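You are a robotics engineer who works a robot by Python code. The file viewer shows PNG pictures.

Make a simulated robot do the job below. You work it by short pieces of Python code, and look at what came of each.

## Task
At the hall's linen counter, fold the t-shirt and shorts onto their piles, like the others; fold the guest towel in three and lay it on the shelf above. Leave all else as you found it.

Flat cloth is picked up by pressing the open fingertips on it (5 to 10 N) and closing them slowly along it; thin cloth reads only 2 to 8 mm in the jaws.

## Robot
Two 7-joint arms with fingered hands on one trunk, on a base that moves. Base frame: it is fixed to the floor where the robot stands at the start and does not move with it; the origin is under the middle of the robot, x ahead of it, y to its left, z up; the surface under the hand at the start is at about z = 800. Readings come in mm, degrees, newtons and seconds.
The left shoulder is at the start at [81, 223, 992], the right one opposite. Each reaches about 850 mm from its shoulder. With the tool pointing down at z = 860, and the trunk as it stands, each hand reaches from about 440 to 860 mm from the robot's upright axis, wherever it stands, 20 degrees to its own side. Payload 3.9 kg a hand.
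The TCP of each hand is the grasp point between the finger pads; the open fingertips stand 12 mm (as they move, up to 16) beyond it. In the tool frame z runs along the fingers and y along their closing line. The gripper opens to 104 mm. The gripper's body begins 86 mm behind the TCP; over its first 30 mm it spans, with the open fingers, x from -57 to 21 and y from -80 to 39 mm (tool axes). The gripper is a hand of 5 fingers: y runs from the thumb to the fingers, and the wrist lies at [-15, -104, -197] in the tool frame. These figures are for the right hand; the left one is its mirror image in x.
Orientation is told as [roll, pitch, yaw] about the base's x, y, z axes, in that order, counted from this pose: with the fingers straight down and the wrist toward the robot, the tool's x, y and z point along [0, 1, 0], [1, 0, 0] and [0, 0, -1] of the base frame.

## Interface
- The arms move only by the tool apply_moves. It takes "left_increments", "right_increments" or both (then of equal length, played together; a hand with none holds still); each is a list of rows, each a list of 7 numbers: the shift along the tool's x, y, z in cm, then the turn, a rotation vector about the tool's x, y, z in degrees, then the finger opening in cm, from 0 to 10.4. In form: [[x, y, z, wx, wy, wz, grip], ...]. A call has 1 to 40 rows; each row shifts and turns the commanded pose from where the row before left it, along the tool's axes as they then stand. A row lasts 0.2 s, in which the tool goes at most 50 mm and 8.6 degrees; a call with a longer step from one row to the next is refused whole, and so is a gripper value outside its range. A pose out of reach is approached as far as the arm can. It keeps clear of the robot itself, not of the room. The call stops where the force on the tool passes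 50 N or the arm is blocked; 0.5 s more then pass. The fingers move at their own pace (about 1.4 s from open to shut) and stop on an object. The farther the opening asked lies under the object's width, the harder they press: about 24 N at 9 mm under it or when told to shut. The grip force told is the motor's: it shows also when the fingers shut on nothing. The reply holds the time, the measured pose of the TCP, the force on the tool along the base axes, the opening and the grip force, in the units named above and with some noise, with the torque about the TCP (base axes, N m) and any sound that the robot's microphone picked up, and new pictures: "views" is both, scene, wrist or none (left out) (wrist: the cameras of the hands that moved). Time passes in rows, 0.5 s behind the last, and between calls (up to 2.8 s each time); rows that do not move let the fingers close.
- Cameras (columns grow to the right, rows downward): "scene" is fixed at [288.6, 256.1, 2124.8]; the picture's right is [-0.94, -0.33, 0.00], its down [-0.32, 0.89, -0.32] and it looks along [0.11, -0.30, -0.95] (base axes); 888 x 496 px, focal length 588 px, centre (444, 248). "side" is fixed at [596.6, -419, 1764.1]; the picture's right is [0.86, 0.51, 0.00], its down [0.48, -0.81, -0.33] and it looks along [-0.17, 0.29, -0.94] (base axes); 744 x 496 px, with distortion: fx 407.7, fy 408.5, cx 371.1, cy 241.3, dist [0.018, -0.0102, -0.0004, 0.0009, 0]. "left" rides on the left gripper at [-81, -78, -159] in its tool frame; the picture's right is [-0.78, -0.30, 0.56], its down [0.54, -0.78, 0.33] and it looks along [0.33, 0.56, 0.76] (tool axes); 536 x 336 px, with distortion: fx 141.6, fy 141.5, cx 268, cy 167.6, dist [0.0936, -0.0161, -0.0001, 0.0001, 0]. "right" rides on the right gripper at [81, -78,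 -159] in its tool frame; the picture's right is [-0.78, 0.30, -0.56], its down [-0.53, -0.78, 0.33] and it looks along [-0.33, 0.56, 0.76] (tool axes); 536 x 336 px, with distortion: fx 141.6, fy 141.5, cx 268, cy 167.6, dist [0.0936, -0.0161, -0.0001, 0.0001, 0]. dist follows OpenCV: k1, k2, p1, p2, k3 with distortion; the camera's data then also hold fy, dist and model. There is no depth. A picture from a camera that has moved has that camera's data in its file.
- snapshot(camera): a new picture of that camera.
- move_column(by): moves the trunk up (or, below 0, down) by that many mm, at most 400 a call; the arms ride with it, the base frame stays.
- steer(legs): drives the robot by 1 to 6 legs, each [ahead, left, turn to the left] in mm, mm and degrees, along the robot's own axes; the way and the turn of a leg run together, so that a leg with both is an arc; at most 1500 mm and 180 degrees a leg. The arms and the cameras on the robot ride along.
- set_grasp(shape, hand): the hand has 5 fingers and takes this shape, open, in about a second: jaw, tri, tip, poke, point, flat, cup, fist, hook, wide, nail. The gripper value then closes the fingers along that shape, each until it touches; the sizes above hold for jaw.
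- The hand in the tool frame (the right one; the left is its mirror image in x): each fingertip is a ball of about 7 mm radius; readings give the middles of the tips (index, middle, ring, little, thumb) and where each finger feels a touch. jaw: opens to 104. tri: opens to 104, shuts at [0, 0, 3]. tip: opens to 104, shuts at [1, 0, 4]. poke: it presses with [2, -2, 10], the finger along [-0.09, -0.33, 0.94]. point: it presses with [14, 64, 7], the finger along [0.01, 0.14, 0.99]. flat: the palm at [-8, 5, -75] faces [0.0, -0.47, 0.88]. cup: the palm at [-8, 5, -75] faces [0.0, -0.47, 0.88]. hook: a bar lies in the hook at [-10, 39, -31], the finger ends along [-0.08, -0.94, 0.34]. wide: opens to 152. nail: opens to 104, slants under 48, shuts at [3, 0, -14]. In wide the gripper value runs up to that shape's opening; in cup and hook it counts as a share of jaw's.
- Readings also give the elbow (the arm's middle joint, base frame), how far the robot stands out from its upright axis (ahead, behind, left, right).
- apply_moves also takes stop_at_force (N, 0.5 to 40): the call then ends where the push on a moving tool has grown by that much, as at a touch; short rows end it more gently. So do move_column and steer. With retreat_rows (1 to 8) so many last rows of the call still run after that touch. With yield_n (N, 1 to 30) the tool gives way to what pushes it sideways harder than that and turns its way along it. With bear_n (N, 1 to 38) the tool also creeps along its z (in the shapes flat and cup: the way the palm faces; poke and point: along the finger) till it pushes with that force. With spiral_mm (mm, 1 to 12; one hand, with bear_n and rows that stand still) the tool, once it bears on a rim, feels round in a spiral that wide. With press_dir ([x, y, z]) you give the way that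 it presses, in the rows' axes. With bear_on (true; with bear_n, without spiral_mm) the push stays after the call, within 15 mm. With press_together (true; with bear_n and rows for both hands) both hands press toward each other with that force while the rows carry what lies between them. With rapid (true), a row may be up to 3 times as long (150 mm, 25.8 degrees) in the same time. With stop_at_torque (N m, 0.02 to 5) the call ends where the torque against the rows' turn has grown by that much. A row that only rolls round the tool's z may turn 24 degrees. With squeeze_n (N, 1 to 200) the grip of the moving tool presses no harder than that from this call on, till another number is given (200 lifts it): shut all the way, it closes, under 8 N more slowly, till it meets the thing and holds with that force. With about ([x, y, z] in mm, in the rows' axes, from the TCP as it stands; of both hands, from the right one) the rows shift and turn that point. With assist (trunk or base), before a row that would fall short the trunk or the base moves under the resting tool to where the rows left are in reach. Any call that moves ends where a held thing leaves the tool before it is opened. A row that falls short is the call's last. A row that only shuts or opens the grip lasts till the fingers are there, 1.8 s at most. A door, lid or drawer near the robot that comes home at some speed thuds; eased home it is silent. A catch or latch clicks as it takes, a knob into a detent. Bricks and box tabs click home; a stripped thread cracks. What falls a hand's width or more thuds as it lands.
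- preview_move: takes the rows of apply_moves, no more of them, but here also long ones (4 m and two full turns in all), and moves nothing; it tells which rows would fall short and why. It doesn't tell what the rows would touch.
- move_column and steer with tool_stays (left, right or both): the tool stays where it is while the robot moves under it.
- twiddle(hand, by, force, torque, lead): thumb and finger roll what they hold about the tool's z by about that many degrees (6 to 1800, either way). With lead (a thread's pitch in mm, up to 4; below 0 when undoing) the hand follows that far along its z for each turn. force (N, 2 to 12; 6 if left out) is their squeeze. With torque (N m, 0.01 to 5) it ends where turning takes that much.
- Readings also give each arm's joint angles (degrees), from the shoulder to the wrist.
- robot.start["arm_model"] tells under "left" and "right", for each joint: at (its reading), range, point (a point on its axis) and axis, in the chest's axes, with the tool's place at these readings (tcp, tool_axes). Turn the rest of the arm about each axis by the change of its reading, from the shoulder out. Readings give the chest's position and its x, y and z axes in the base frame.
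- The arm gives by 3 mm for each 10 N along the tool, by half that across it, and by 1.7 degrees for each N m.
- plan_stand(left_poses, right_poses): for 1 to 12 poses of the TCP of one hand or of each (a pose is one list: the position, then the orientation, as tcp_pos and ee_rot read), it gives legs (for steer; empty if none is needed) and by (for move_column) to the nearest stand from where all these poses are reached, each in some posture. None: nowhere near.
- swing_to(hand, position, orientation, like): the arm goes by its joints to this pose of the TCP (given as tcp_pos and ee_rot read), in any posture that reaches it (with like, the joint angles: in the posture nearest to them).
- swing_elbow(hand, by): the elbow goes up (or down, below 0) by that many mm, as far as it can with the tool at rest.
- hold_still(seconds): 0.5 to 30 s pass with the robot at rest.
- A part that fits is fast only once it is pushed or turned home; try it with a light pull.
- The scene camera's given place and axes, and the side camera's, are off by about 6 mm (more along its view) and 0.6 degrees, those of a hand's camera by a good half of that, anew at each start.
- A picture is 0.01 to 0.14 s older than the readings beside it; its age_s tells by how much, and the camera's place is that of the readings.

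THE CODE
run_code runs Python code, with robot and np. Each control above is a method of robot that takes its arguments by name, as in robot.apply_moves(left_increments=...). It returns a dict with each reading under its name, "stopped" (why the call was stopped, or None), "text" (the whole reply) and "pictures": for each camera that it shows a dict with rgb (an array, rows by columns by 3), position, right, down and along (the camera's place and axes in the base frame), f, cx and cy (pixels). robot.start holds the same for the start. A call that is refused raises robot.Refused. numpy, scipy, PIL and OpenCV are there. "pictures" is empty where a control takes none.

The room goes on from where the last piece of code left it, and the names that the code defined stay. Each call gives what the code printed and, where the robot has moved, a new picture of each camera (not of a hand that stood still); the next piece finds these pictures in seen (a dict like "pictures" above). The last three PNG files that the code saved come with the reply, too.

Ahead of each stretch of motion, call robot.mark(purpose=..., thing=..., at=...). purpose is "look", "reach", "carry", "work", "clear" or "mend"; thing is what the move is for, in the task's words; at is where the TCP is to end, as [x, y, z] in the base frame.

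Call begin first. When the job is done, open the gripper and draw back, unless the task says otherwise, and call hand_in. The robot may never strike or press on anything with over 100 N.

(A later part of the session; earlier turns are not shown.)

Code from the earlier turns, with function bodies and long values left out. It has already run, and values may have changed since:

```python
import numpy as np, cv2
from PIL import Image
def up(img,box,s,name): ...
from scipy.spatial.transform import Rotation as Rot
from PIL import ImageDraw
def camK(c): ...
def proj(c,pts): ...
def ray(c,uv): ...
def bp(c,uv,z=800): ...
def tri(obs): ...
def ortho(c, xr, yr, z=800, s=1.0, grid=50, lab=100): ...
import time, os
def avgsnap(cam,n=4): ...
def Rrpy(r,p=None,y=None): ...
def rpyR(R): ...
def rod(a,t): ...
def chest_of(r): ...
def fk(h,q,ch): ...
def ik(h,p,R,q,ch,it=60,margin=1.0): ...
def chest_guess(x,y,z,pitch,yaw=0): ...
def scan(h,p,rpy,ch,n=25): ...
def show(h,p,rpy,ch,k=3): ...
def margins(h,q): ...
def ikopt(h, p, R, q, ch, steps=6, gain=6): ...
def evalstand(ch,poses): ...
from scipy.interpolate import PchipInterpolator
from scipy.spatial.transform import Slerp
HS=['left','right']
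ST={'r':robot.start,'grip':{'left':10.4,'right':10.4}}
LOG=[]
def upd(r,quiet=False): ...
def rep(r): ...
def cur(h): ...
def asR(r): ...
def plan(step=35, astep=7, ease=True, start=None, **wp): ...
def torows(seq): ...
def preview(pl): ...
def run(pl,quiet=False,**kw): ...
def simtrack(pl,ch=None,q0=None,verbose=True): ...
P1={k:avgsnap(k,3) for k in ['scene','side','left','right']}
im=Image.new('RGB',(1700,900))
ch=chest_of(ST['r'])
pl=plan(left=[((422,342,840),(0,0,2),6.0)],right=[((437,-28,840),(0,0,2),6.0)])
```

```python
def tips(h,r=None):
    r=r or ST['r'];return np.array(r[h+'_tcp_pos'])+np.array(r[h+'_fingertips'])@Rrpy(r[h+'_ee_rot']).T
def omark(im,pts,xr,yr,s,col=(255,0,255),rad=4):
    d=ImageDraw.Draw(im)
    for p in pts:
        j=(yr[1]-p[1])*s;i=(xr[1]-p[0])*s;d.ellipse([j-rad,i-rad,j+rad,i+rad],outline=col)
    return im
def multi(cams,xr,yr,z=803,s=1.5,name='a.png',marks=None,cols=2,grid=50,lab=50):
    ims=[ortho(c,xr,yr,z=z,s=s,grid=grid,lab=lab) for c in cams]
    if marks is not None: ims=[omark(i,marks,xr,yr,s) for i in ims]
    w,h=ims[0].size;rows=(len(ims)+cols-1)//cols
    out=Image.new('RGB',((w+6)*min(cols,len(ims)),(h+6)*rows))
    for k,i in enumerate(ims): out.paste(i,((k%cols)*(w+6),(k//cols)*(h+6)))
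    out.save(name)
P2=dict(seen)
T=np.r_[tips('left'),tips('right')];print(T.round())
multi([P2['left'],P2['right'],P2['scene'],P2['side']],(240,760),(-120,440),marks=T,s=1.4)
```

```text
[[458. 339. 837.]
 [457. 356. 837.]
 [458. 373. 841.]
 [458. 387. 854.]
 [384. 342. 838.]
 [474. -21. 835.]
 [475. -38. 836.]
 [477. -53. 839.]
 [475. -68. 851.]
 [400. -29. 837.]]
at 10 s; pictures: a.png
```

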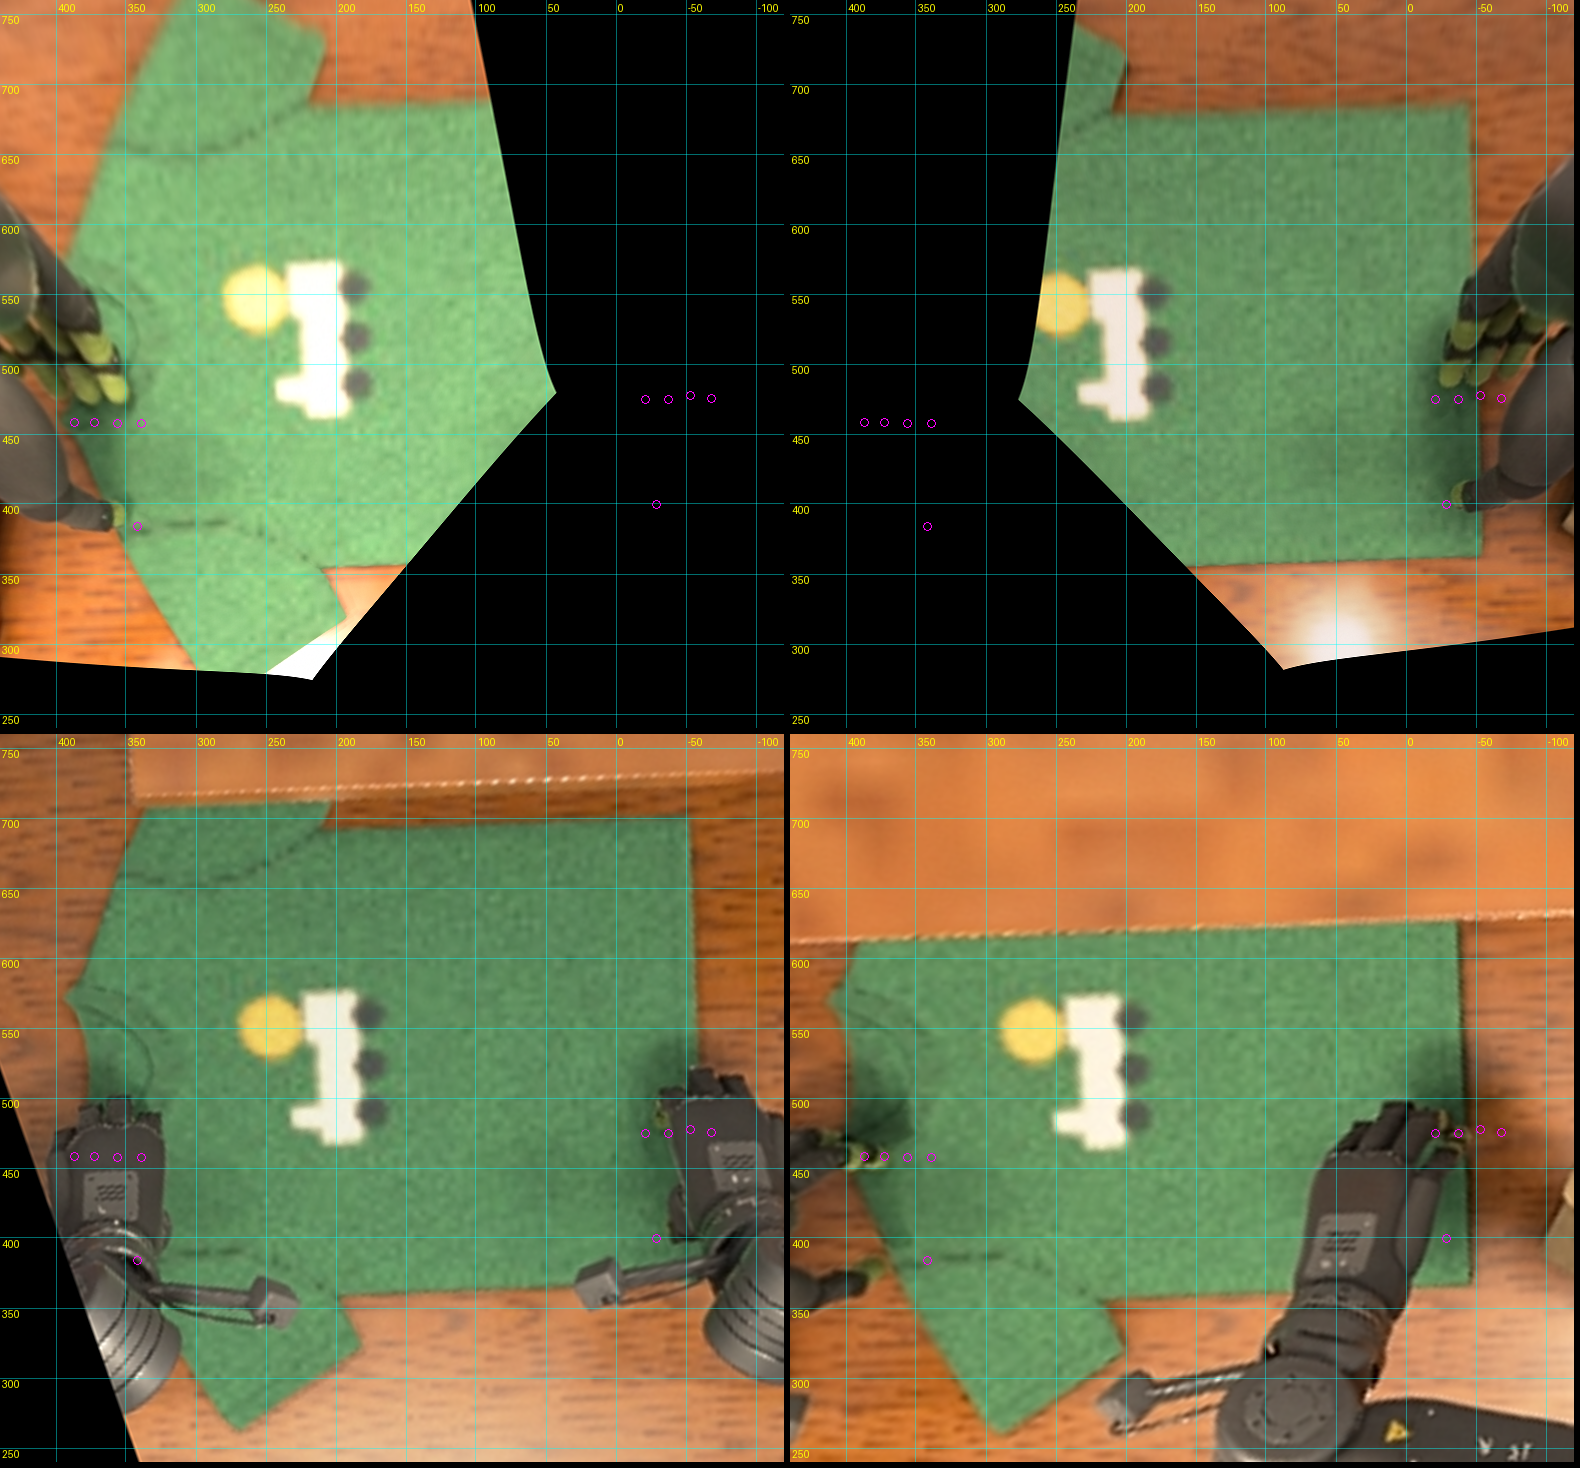

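```python
def still(hs,n,g=None):
    return {h+'_increments':[[0,0,0,0,0,0,ST['grip'][h] if g is None else g]]*n for h in hs}
def press(hs,F=7,n=5,quiet=False):
    return upd(robot.apply_moves(**still(hs,n),bear_n=F),quiet)
def pinch(hs,F=7,dg=0.5,pre=0,post=2,quiet=False,**kw):
    rows={}
    n=int(np.ceil(max(ST['grip'][h] for h in hs)/dg))
    for h in hs:
        g0=ST['grip'][h]
        rows[h+'_increments']=[[0,0,0,0,0,0,g0]]*pre+[[0,0,0,0,0,0,round(g0*(1-(i+1)/n),2)] for i in range(n)]+[[0,0,0,0,0,0,0]]*post
    r=robot.apply_moves(**rows,bear_n=F,**kw)
    for h in hs: ST['grip'][h]=0
    return upd(r,quiet)
pl=plan(left=[((427,342,820),(0,0,2),6.0)],right=[((437,-28,820),(0,0,2),6.0)],step=12)
r=run(pl,quiet=True)
r=press(HS,7,6)
print(r['text'])
```

```text
t 12.7 stopped: None
  left [429.3, 339.2, 812.8] [-0.2, -0.2, 1.7] F [0.8, 0.5, 6.4] op 59.8 gf 0.0 elb [109. 557. 940.] q [ 84.  62. -61. 112.  57. -78.  49.]
  right [437.5, -28.9, 813.2] [0.2, -0.2, 1.9] F [0.0, 0.1, 7.3] op 59.5 gf 0.1 elb [ 226. -325.  945.] q [ 94.  32. -74. 107.  50. -89.  68.]
   left_mean force : [0.17, 0.3, 4.58]
   right_mean force : [0.35, 0.09, 4.58]
   left joints allow a turn about the tool's z of : [190.0, -150.0]
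   right joints allow a turn about the tool's z of : [130.0, -200.0]
   trunk travel left (down, up) : [-125.0, 266.0]
   robot x, y, heading : [-138.9, 56.5, -0.1]
   stands out : [643.0, 440.0, 579.0, 449.0]
   chest position : [-94.2, 55.3, 1004.5]
clock: 12.7
left_tcp_pos: [429.3, 339.2, 812.8]
left_ee_rot: [-0.2, -0.2, 1.7]
left_force: [0.8, 0.5, 6.4]
left_mean force: [0.17, 0.3, 4.58]
left_torque: [0.06, 0.02, 0.0]
left_opening: 59.8
left_gripper_force: 0.0
left_shape: jaw
left_fingertips: [[-5.9, 36.6, 3.2], [11.2, 37.1, 3.5], [27.7, 38.3, 0.0], [42.1, 38.9, -13.1], [0.5, -37.9, 3.7]]
left_joint angles: [83.5, 61.5, -61.0, 112.2, 56.9, -78.3, 49.1]
left_elbow: [108.7, 557.2, 940.4]
right_tcp_pos: [437.5, -28.9, 813.2]
right_ee_rot: [0.2, -0.2, 1.9]
right_force: [0.0, 0.1, 7.3]
right_mean force: [0.35, 0.09, 4.58]
right_torque: [-0.07, -0.09, 0.0]
right_opening: 59.5
right_gripper_force: 0.1
right_shape: jaw
right_fingertips: [[5.5, 36.7, 4.3], [-11.2, 36.5, 4.1], [-26.7, 38.5, 0.8], [-41.8, 36.1, -10.7], [-0.1, -38.3, 2.8]]
right_joint angles: [94.0, 32.1, -74.2, 107.2, 49.7, -88.7, 67.8]
right_elbow: [225.6, -324.7, 945.1]
left joints allow a turn about the tool's z of: [190.0, -150.0]
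right joints allow a turn about the tool's z of: [130.0, -200.0]
trunk travel left (down, up): [-125.0, 266.0]
robot x, y, heading: [-138.9, 56.5, -0.1]
stands out: [643.0, 440.0, 579.0, 449.0]
chest position: [-94.2, 55.3, 1004.5]
chest axes: [[0.9687, -0.0027, -0.2484], [0.0027, 1.0, -0.0003], [0.2484, -0.0004, 0.9687]]
at 13 s; pictures: scene, right, left, side
```

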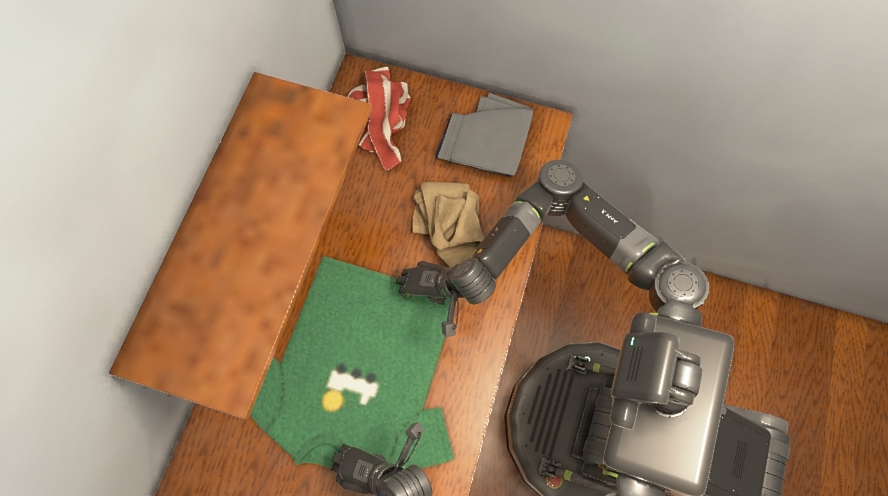

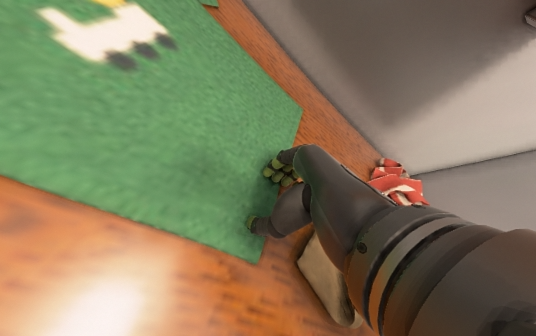

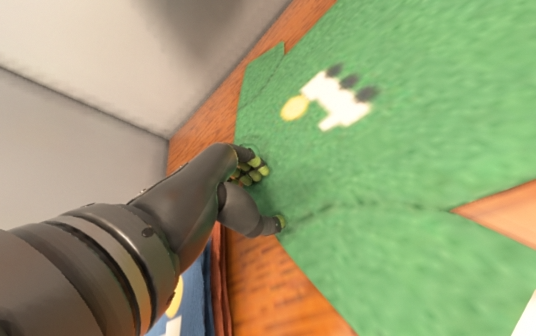

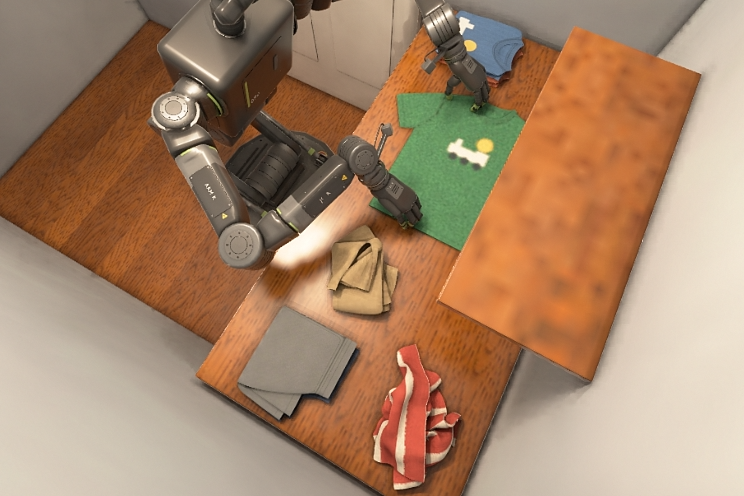

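```python
P3=dict(seen)
robot.mark(purpose='work',thing='t-shirt',at=[429,339,813])
t=time.time()
r=pinch(HS,7,0.5)
print(time.time()-t)
print(r['left_fingertips'],r['right_fingertips'])
def wristzoom(name='a.png',cams=None):
    cams=cams or {h:avgsnap(h,2) for h in HS}
    out=Image.new('RGB',(1600,720))
    for k,h in enumerate(cams):
        out.paste(Image.fromarray(cams[h]['rgb'][110:290,168:368]).resize((800,720),Image.LANCZOS),(800*k,0))
    out.save(name)
wristzoom()
```

```text
t 18.6 stopped: None
  left [427.4, 337.9, 814.2] [-0.4, -0.6, 1.6] F [0.1, 0.7, 8.4] op 6.9 gf 24.0 elb [107. 557. 938.] q [ 83.  62. -61. 112.  57. -78.  49.]
  right [435.8, -28.8, 813.9] [0.2, -0.3, 1.8] F [0.4, -1.2, 8.3] op 5.3 gf 24.1 elb [ 231. -325.  948.] q [ 94.  32. -74. 107.  50. -89.  68.]
   left_mean force : [0.64, -0.28, 6.82]
   right_mean force : [0.91, 0.33, 7.02]
   left joints allow a turn about the tool's z of : [190.0, -150.0]
   right joints allow a turn about the tool's z of : [130.0, -200.0]
   trunk travel left (down, up) : [-125.0, 266.0]
   robot x, y, heading : [-139.0, 56.5, -0.1]
   stands out : [625.0, 440.0, 579.0, 450.0]
   chest position : [-94.4, 55.0, 1004.6]
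134.4062316417694
[[-4.8, 10.5, 3.9], [11.2, 9.9, 2.6], [26.8, 7.4, 0.0], [42.3, 7.8, -11.5], [-0.4, -5.0, 1.0]] [[9.4, 9.9, 3.8], [-10.3, 10.3, 2.8], [-26.8, 5.1, -0.6], [-43.0, 7.2, -11.7], [1.3, -3.4, 1.3]]
at 20 s; pictures: scene, right, left, side, a.png
```

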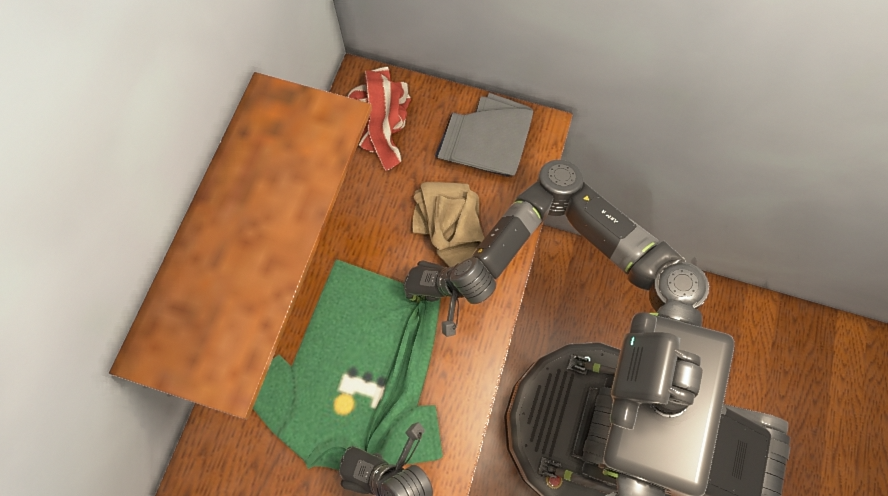

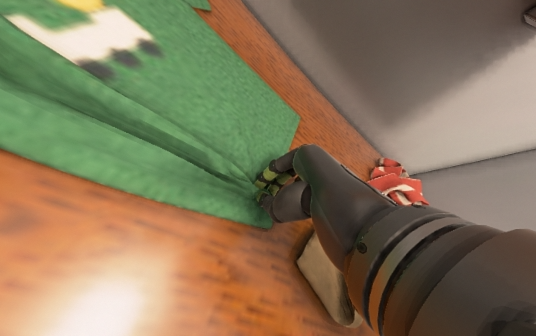

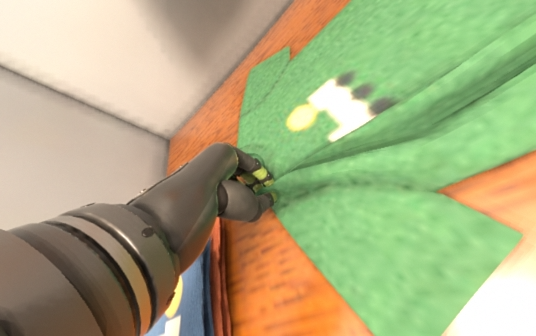

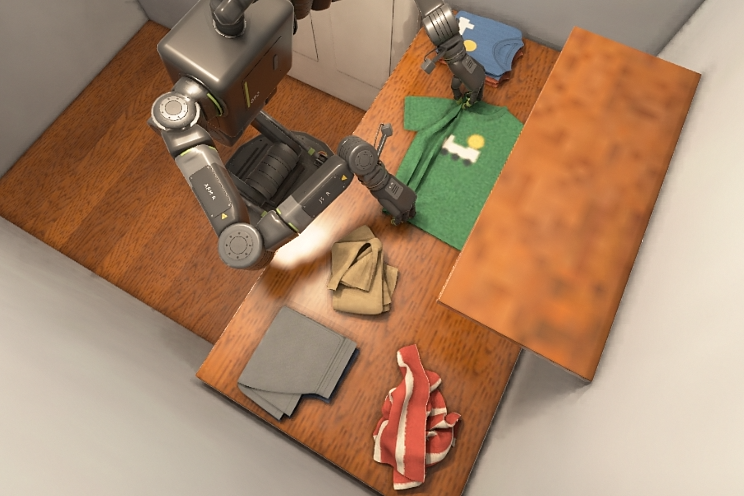

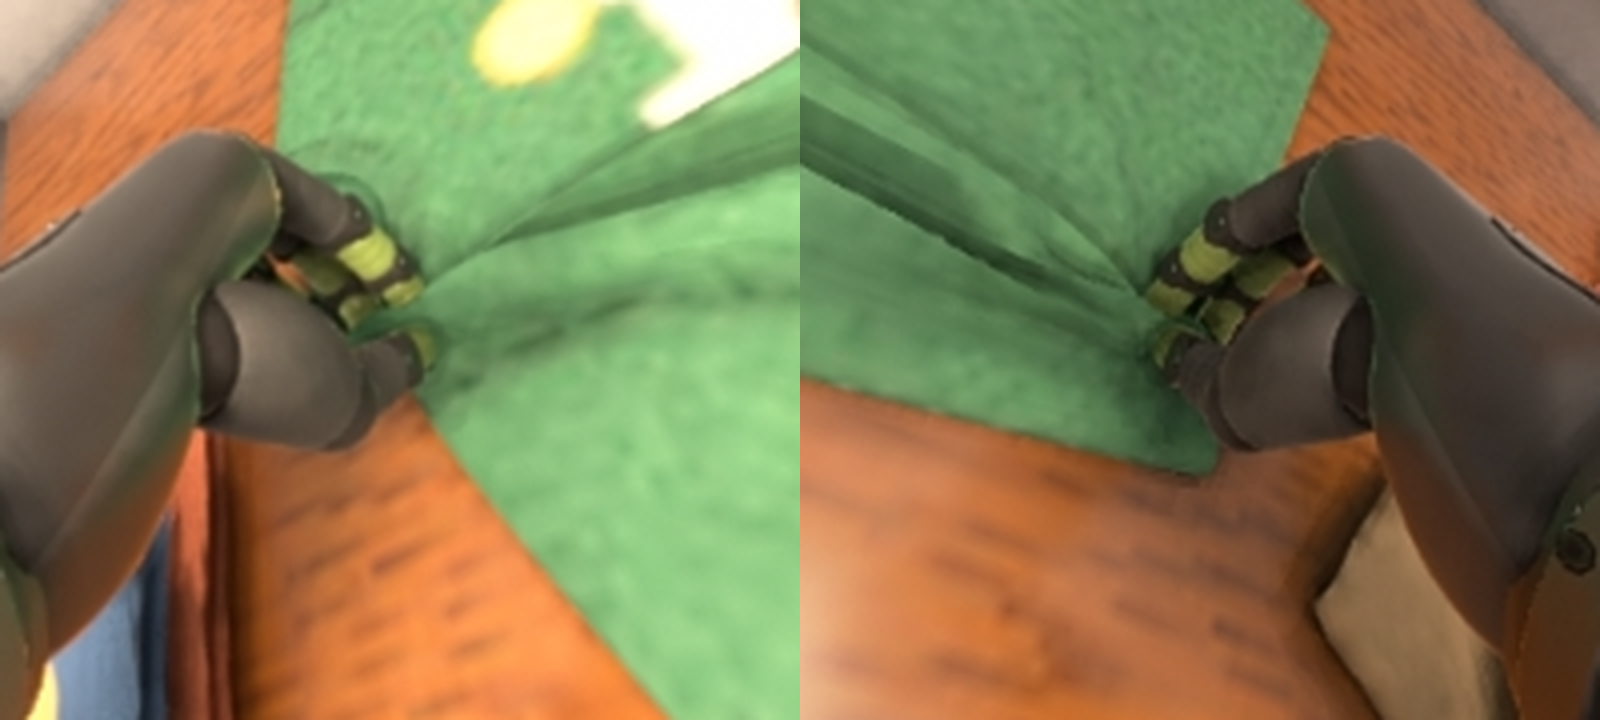

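```python
pl=plan(left=[((422,338,870),(0,0,1.6)),((350,336,1030),(0,-12,1.6)),((295,335,1185),(0,-22,1.6))],
        right=[((431,-29,870),(0,0,1.6)),((360,-32,1030),(0,-12,1.6)),((306,-34,1185),(0,-22,1.6))],step=28)
preview(pl);simtrack(pl)
pl=plan(left=[((422,334,870),(0,0,1.6)),((350,322,1030),(0,-12,1.6)),((295,315,1185),(0,-22,1.6))],
        right=[((431,-33,870),(0,0,1.6)),((360,-46,1030),(0,-12,1.6)),((306,-54,1185),(0,-22,1.6))],step=28)
preview(pl);simtrack(pl)
```

```text
preview 17 rows: every row is in reach
left err 0 minmargin 12 elbow range [ 66. 556. 946.] [ 118.  573. 1119.] end elb [  66.  556. 1119.] q [ 148.   61.  -67.  112.   85. -103.   50.]
right err 0 minmargin 16 elbow range [ 127. -343.  959.] [ 230. -326. 1210.] end elb [ 127. -332. 1210.] q [153.  33. -76. 108.  85. -99.  72.]
preview 17 rows: every row is in reach
left err 0 minmargin 12 elbow range [ 73. 548. 946.] [ 120.  567. 1130.] end elb [  73.  548. 1130.] q [ 149.   59.  -68.  113.   86. -103.   53.]
right err 0 minmargin 16 elbow range [ 122. -357.  959.] [ 229. -327. 1201.] end elb [ 122. -348. 1201.] q [152.  37. -75. 109.  85. -99.  70.]
at 20 s; pictures: scene, side
```

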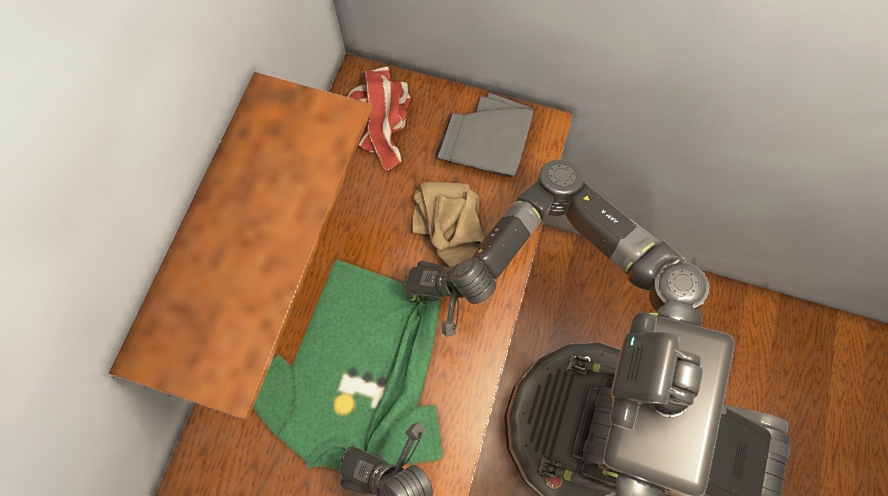

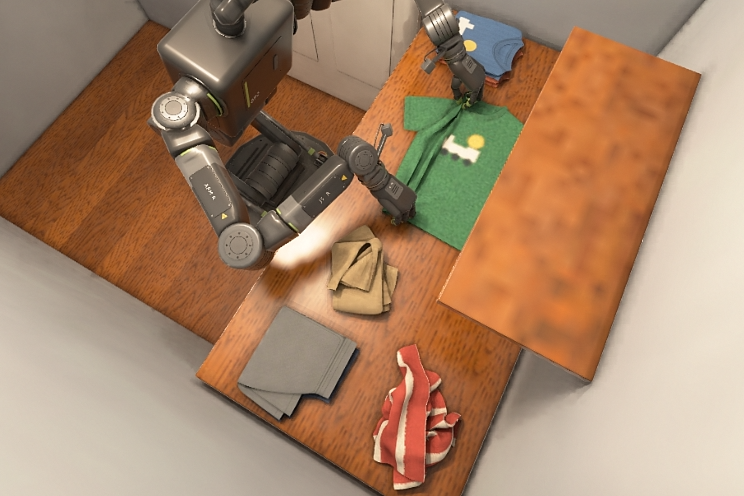

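```python
robot.mark(purpose='work',thing='t-shirt',at=[295,326,1185])
pl=plan(left=[((422,336,870),(0,0,1.6)),((350,330,1030),(0,-12,1.6)),((295,326,1185),(0,-22,1.6))],
        right=[((431,-31,870),(0,0,1.6)),((360,-38,1030),(0,-12,1.6)),((306,-43,1185),(0,-22,1.6))],step=28)
t=time.time();r=run(pl);print(time.time()-t)
```

```text
t 23.7 stopped: None
  left [298.9, 326.4, 1179.1] [0.2, -20.9, 1.8] F [0.3, -0.5, -1.0] op 4.4 gf 23.6 elb [  85.  548. 1116.] q [ 143.   59.  -61.  112.   84. -106.   51.]
  right [309.4, -44.7, 1179.9] [-0.3, -21.7, 2.2] F [-0.4, 1.0, -1.2] op 1.0 gf 23.8 elb [ 147. -336. 1186.] q [ 147.   34.  -68.  109.   82. -104.   70.]
   left joints allow a turn about the tool's z of : [130.0, -40.0]
   right joints allow a turn about the tool's z of : [60.0, -150.0]
   trunk travel left (down, up) : [-125.0, 266.0]
   robot x, y, heading : [-138.9, 56.5, -0.1]
   stands out : [482.0, 440.0, 570.0, 462.0]
   chest position : [-92.7, 55.7, 1003.5]
59.935508728027344
at 24 s; pictures: scene, right, left, side
```

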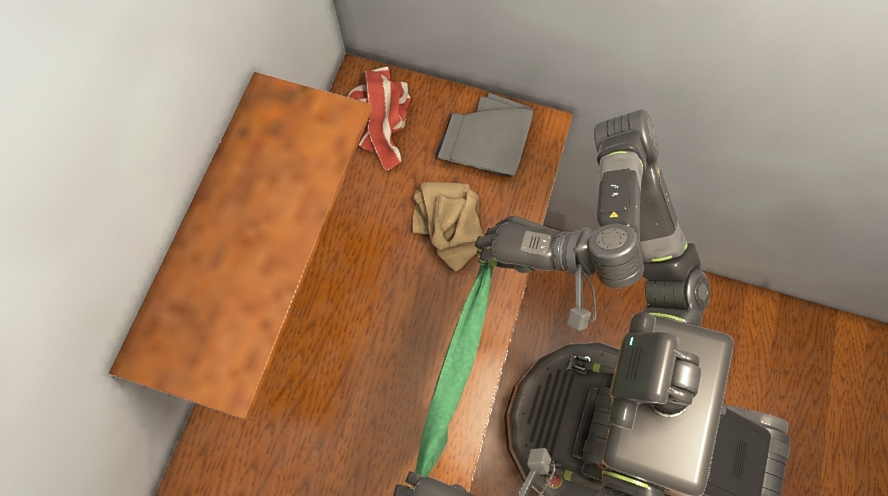

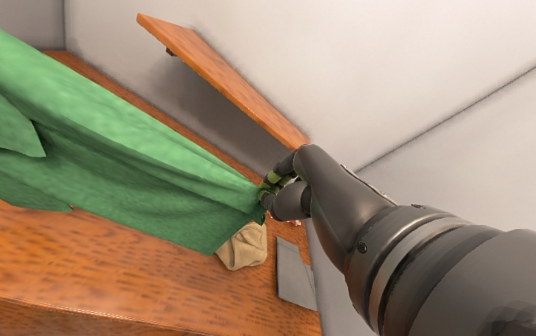

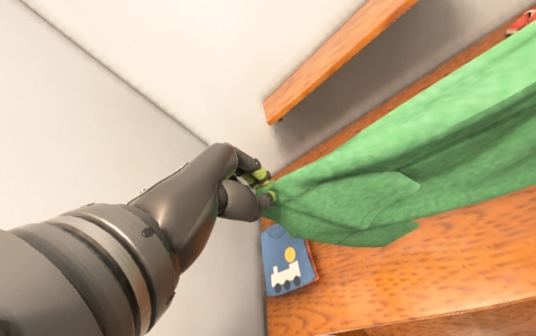

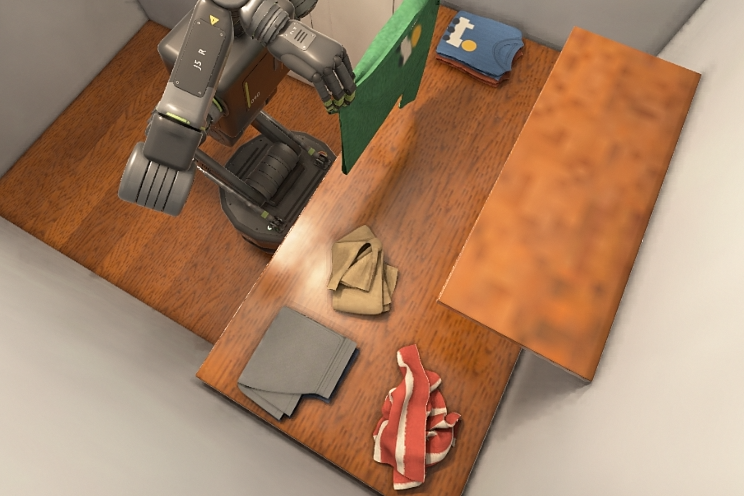

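```python
CMD={h:pl[h][-1][:2] for h in HS}
_run0=run
def cur(h):
    if CMD.get(h) is not None: return CMD[h]
    r=ST['r'];return np.array(r[h+'_tcp_pos'],float),Rrpy(r[h+'_ee_rot'])
def meas(h):
    r=ST['r'];return np.array(r[h+'_tcp_pos'],float),Rrpy(r[h+'_ee_rot'])
def run(pl,quiet=False,**kw):
    r=_run0(pl,quiet,**kw)
    for h in pl:
        p,R=meas(h)
        CMD[h]=pl[h][-1][:2] if (not r['stopped'] and 'bear_n' not in kw and np.linalg.norm(p-pl[h][-1][0])<12) else None
    return r
_press0,_pinch0=press,pinch
def press(hs,*a,**k):
    for h in hs: CMD[h]=None
    return _press0(hs,*a,**k)
def pinch(hs,*a,**k):
    for h in hs: CMD[h]=None
    return _pinch0(hs,*a,**k)
PH=dict(seen)
robot.mark(purpose='work',thing='t-shirt',at=[632,338,824])
pl=plan(left=[((308,326,1130),(0,-19,1.6)),((478,332,965),(0,-9,1.6)),((605,337,845),(0,0,1.6)),((632,338,824),(0,0,1.6))],
        right=[((319,-43,1130),(0,-19,1.6)),((489,-37,965),(0,-9,1.6)),((616,-32,845),(0,0,1.6)),((643,-31,824),(0,0,1.6))],step=28)
if 'every row' in preview(pl): r=run(pl)
```

```text
preview 20 rows: every row is in reach
t 29.0 stopped: None
  left [632.3, 340.9, 813.6] [0.2, 0.8, 1.8] F [-0.5, 0.2, 0.6] op 3.9 gf 23.7 elb [233. 428. 983.] q [102.  30. -79.  49.  68. -62.  23.]
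  right [643.7, -29.8, 817.6] [-0.3, 0.5, 2.3] F [-0.3, 0.5, 2.0] op 0.9 gf 24.1 elb [ 270. -190.  997.] q [105.   7. -86.  38.  68. -62.  33.]
   left joints allow a turn about the tool's z of : [40.0, -60.0]
   right joints allow a turn about the tool's z of : [30.0, -30.0]
   trunk travel left (down, up) : [-125.0, 266.0]
   robot x, y, heading : [-139.0, 56.5, -0.1]
   stands out : [831.0, 439.0, 440.0, 312.0]
   chest position : [-92.0, 55.8, 1003.4]
at 29 s; pictures: scene, right, left, side
```

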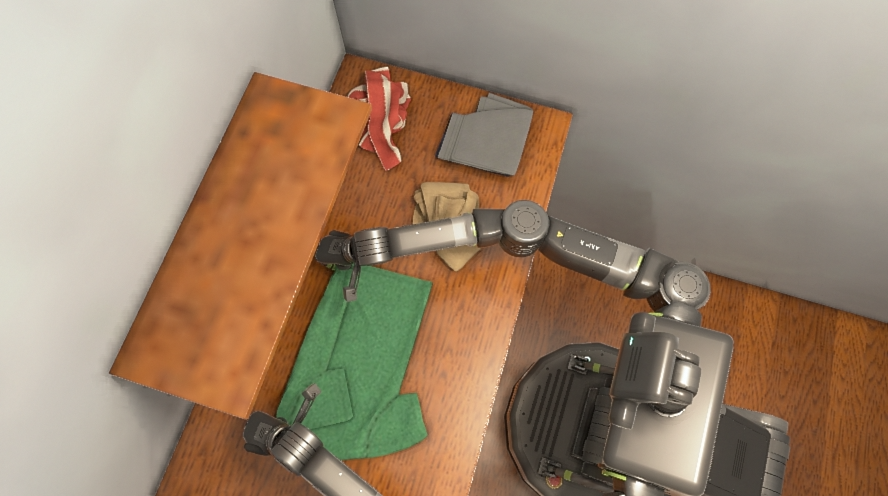

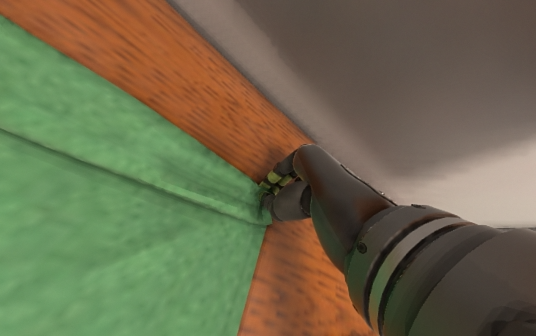

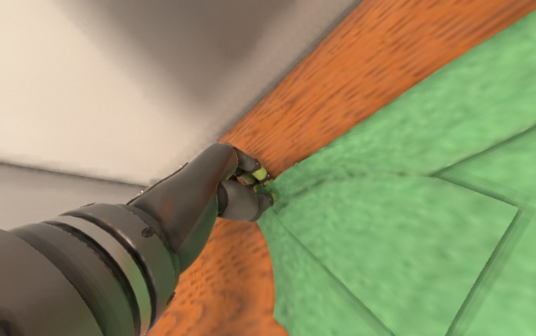

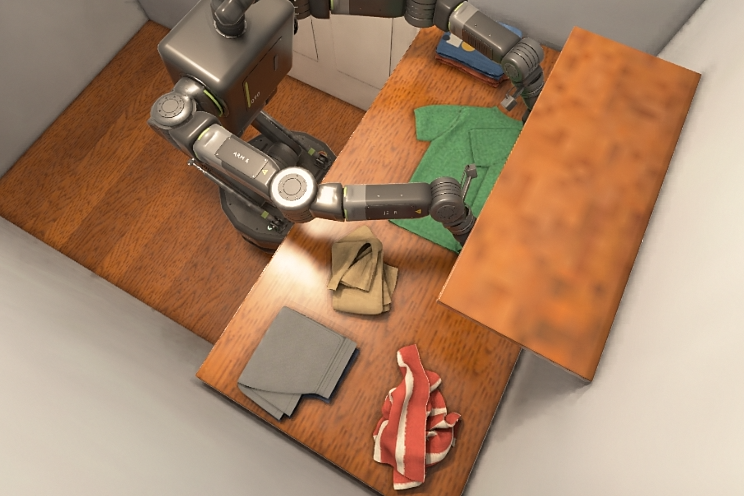

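```python
robot.mark(purpose='clear',thing='t-shirt',at=[560,338,890])
pl=plan(left=[((636,338,825),None,3.5)],right=[((647,-31,825),None,3.5)])
for h in HS: pl[h]=pl[h]+[pl[h][-1]]*2
r=run(pl)
pl=plan(left=[((638,338,860),None,3.5),((600,335,885),None,3.5),((520,325,890),None,3.5)],right=[((649,-31,860),None,3.5),((610,-34,885),None,3.5),((520,-40,890),None,3.5)],step=30)
if 'every row' in preview(pl): r=run(pl)
multi([seen['scene']],(240,760),(-120,440))
```

```text
t 30.2 stopped: None
  left [637.6, 339.9, 814.7] [0.2, 0.8, 1.8] F [0.5, 1.0, 0.6] op 39.8 gf 0.1 elb [239. 423. 986.] q [102.  29. -78.  47.  69. -62.  22.]
  right [649.0, -30.2, 819.2] [-0.3, 0.5, 2.2] F [0.3, -0.4, 0.4] op 35.9 gf 0.0 elb [ 273. -182.  998.] q [105.   6. -86.  36.  68. -61.  32.]
   left_mean force : [-0.03, 0.2, 0.47]
   right_mean force : [-0.34, 0.13, 0.41]
   left joints allow a turn about the tool's z of : [30.0, -60.0]
   right joints allow a turn about the tool's z of : [30.0, -30.0]
   trunk travel left (down, up) : [-125.0, 266.0]
   robot x, y, heading : [-138.9, 56.5, -0.1]
   stands out : [847.0, 439.0, 433.0, 304.0]
   chest position : [-91.5, 55.8, 1003.2]
preview 8 rows: every row is in reach
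t 32.5 stopped: None
  left [522.8, 328.6, 880.0] [0.2, 0.8, 1.9] F [-0.2, 0.4, 0.3] op 35.8 gf 0.1 elb [ 180.  508. 1012.] q [108.  48. -80.  87.  68. -76.  41.]
  right [521.7, -39.0, 885.4] [-0.4, 0.3, 2.3] F [-0.5, 0.5, -0.7] op 35.6 gf 0.0 elb [ 238. -303. 1036.] q [114.  27. -87.  85.  67. -77.  57.]
   left joints allow a turn about the tool's z of : [90.0, -110.0]
   right joints allow a turn about the tool's z of : [100.0, -100.0]
   trunk travel left (down, up) : [-125.0, 266.0]
   robot x, y, heading : [-138.9, 56.5, -0.1]
   stands out : [720.0, 440.0, 527.0, 423.0]
   chest position : [-92.3, 55.3, 1002.6]
at 33 s; pictures: scene, right, left, side, a.png
```

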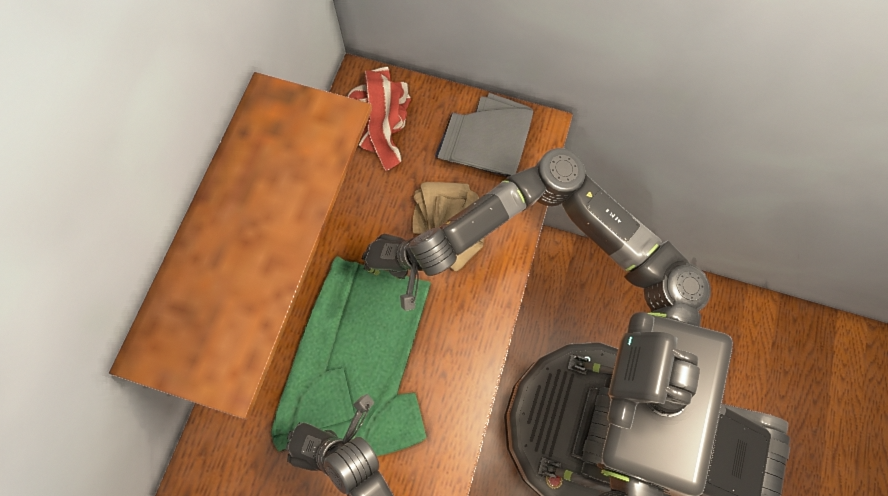

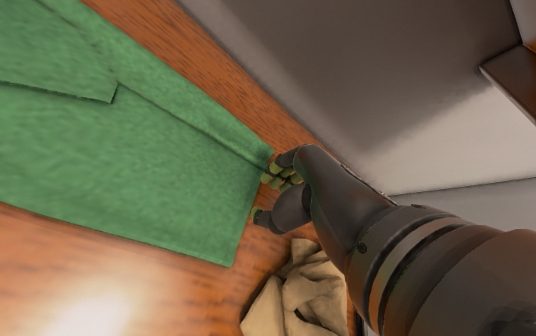

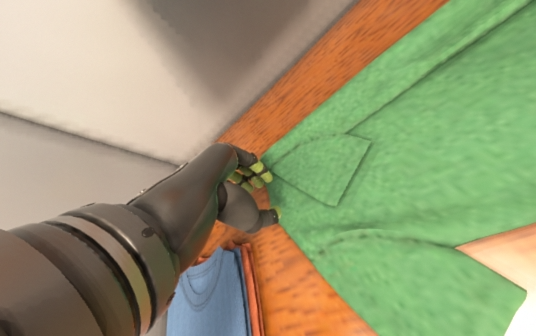

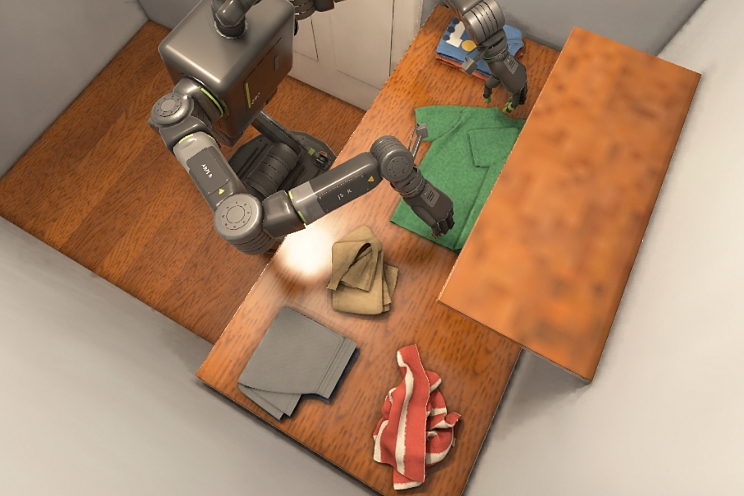

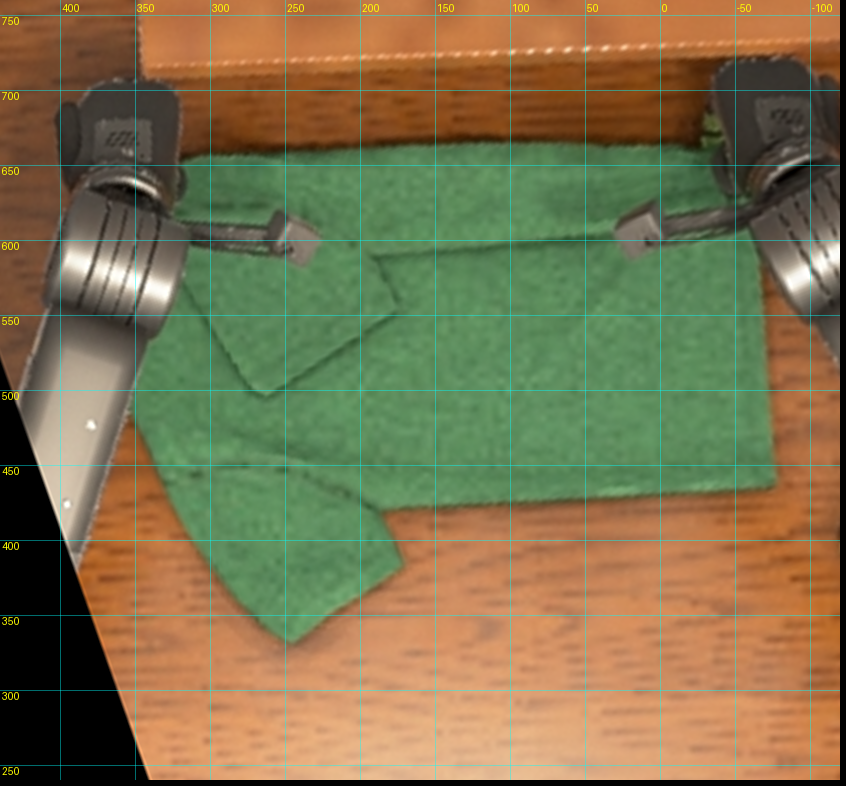

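```python
P4=dict(seen)
multi([P4['left'],P4['right'],P4['scene'],P4['side']],(240,760),(-120,440),s=1.4)
```

```text
at 33 s; pictures: a.png
```

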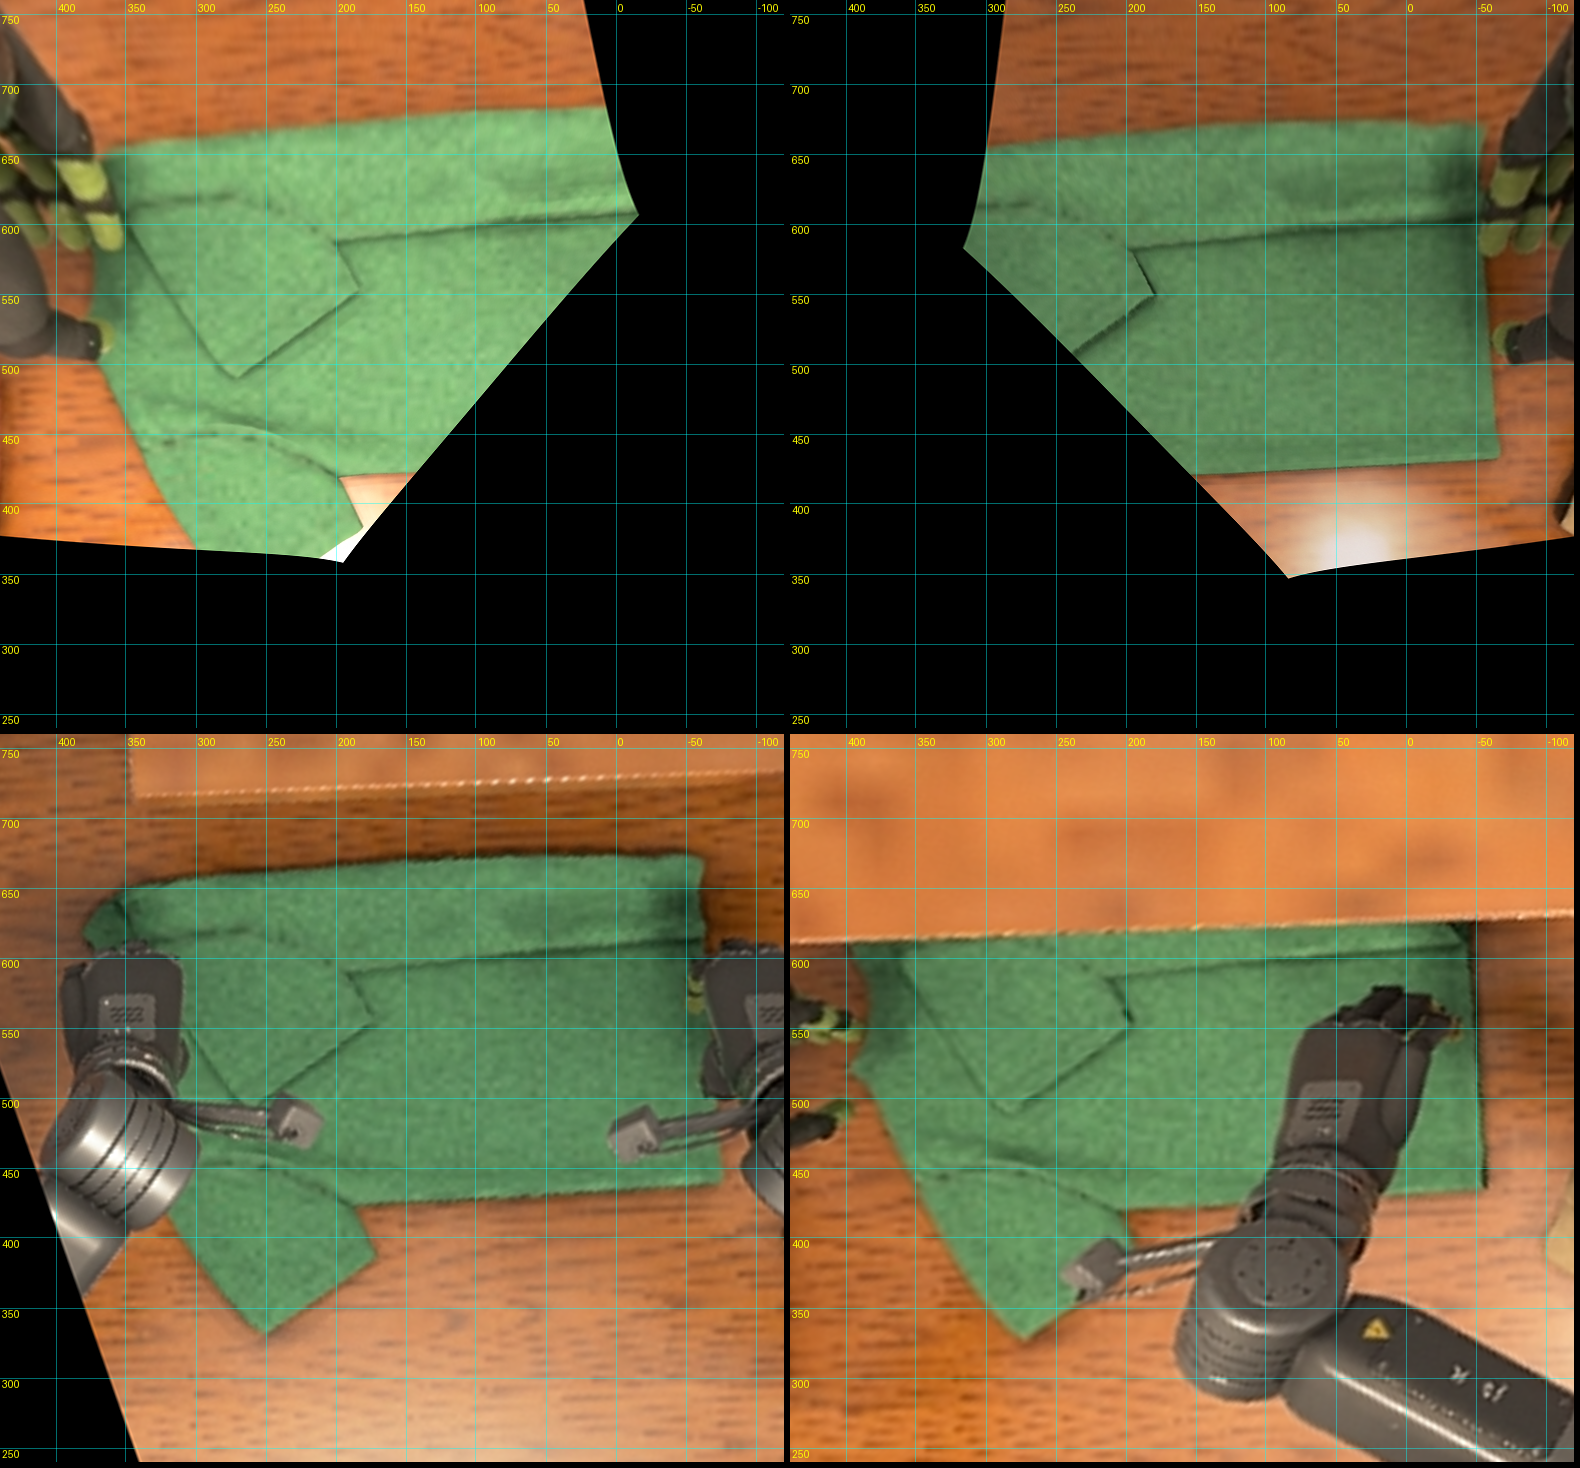

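```python
def cur(h): return meas(h)
robot.mark(purpose='reach',thing='t-shirt sleeve and hem corner',at=[364,262,813])
pl=plan(left=[((400,275,862),(0,0,3),3.6),((364,262,830),(0,0,3),3.6)],right=[((475,-42,858),(0,0,3),3.6),((462,-43,830),(0,0,3),3.6)],step=30)
simtrack(pl)
if 'every row' in preview(pl): r=run(pl)
def local(hs=HS,z=803,half=80,s=4.5,name='a.png',cams=None,extra=None):
    out=Image.new('RGB',(int(2*half*s+6)*len(hs),int(2*half*s)))
    for k,h in enumerate(hs):
        c=(cams or {}).get(h) or robot.snapshot(camera=h)['pictures'][h];p=meas(h)[0]
        xr=(p[0]-half,p[0]+half);yr=(p[1]-half,p[1]+half)
        im=omark(ortho(c,xr,yr,z=z,s=s,grid=10,lab=20),tips(h),xr,yr,s,rad=7*s)
        out.paste(im,(k*int(2*half*s+6),0))
    out.save(name)
local()
```

```text
left err 0 minmargin 16 elbow range [ 135.  513. 1006.] [ 175.  547. 1013.] end elb [ 135.  547. 1006.] q [109.  58. -87. 128.  60. -83.  74.]
right err 0 minmargin 38 elbow range [ 225. -336. 1023.] [ 240. -301. 1043.] end elb [ 225. -336. 1023.] q [111.  34. -92. 102.  61. -75.  69.]
preview 9 rows: every row is in reach
t 34.8 stopped: None
  left [363.6, 260.0, 829.7] [-0.1, 0.2, 3.1] F [0.5, -0.2, -0.7] op 35.7 gf 0.1 elb [135. 548. 992.] q [104.  58. -82. 128.  59. -85.  72.]
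  right [461.0, -44.2, 828.5] [0.5, -0.1, 2.7] F [-0.4, 0.3, 0.5] op 35.6 gf 0.0 elb [ 225. -340. 1009.] q [108.  34. -89. 102.  60. -77.  69.]
   left joints allow a turn about the tool's z of : [230.0, -130.0]
   right joints allow a turn about the tool's z of : [140.0, -150.0]
   trunk travel left (down, up) : [-125.0, 266.0]
   robot x, y, heading : [-138.9, 56.5, -0.1]
   stands out : [661.0, 440.0, 557.0, 454.0]
   chest position : [-92.4, 55.5, 1003.1]
at 35 s; pictures: scene, right, left, side, a.png
```

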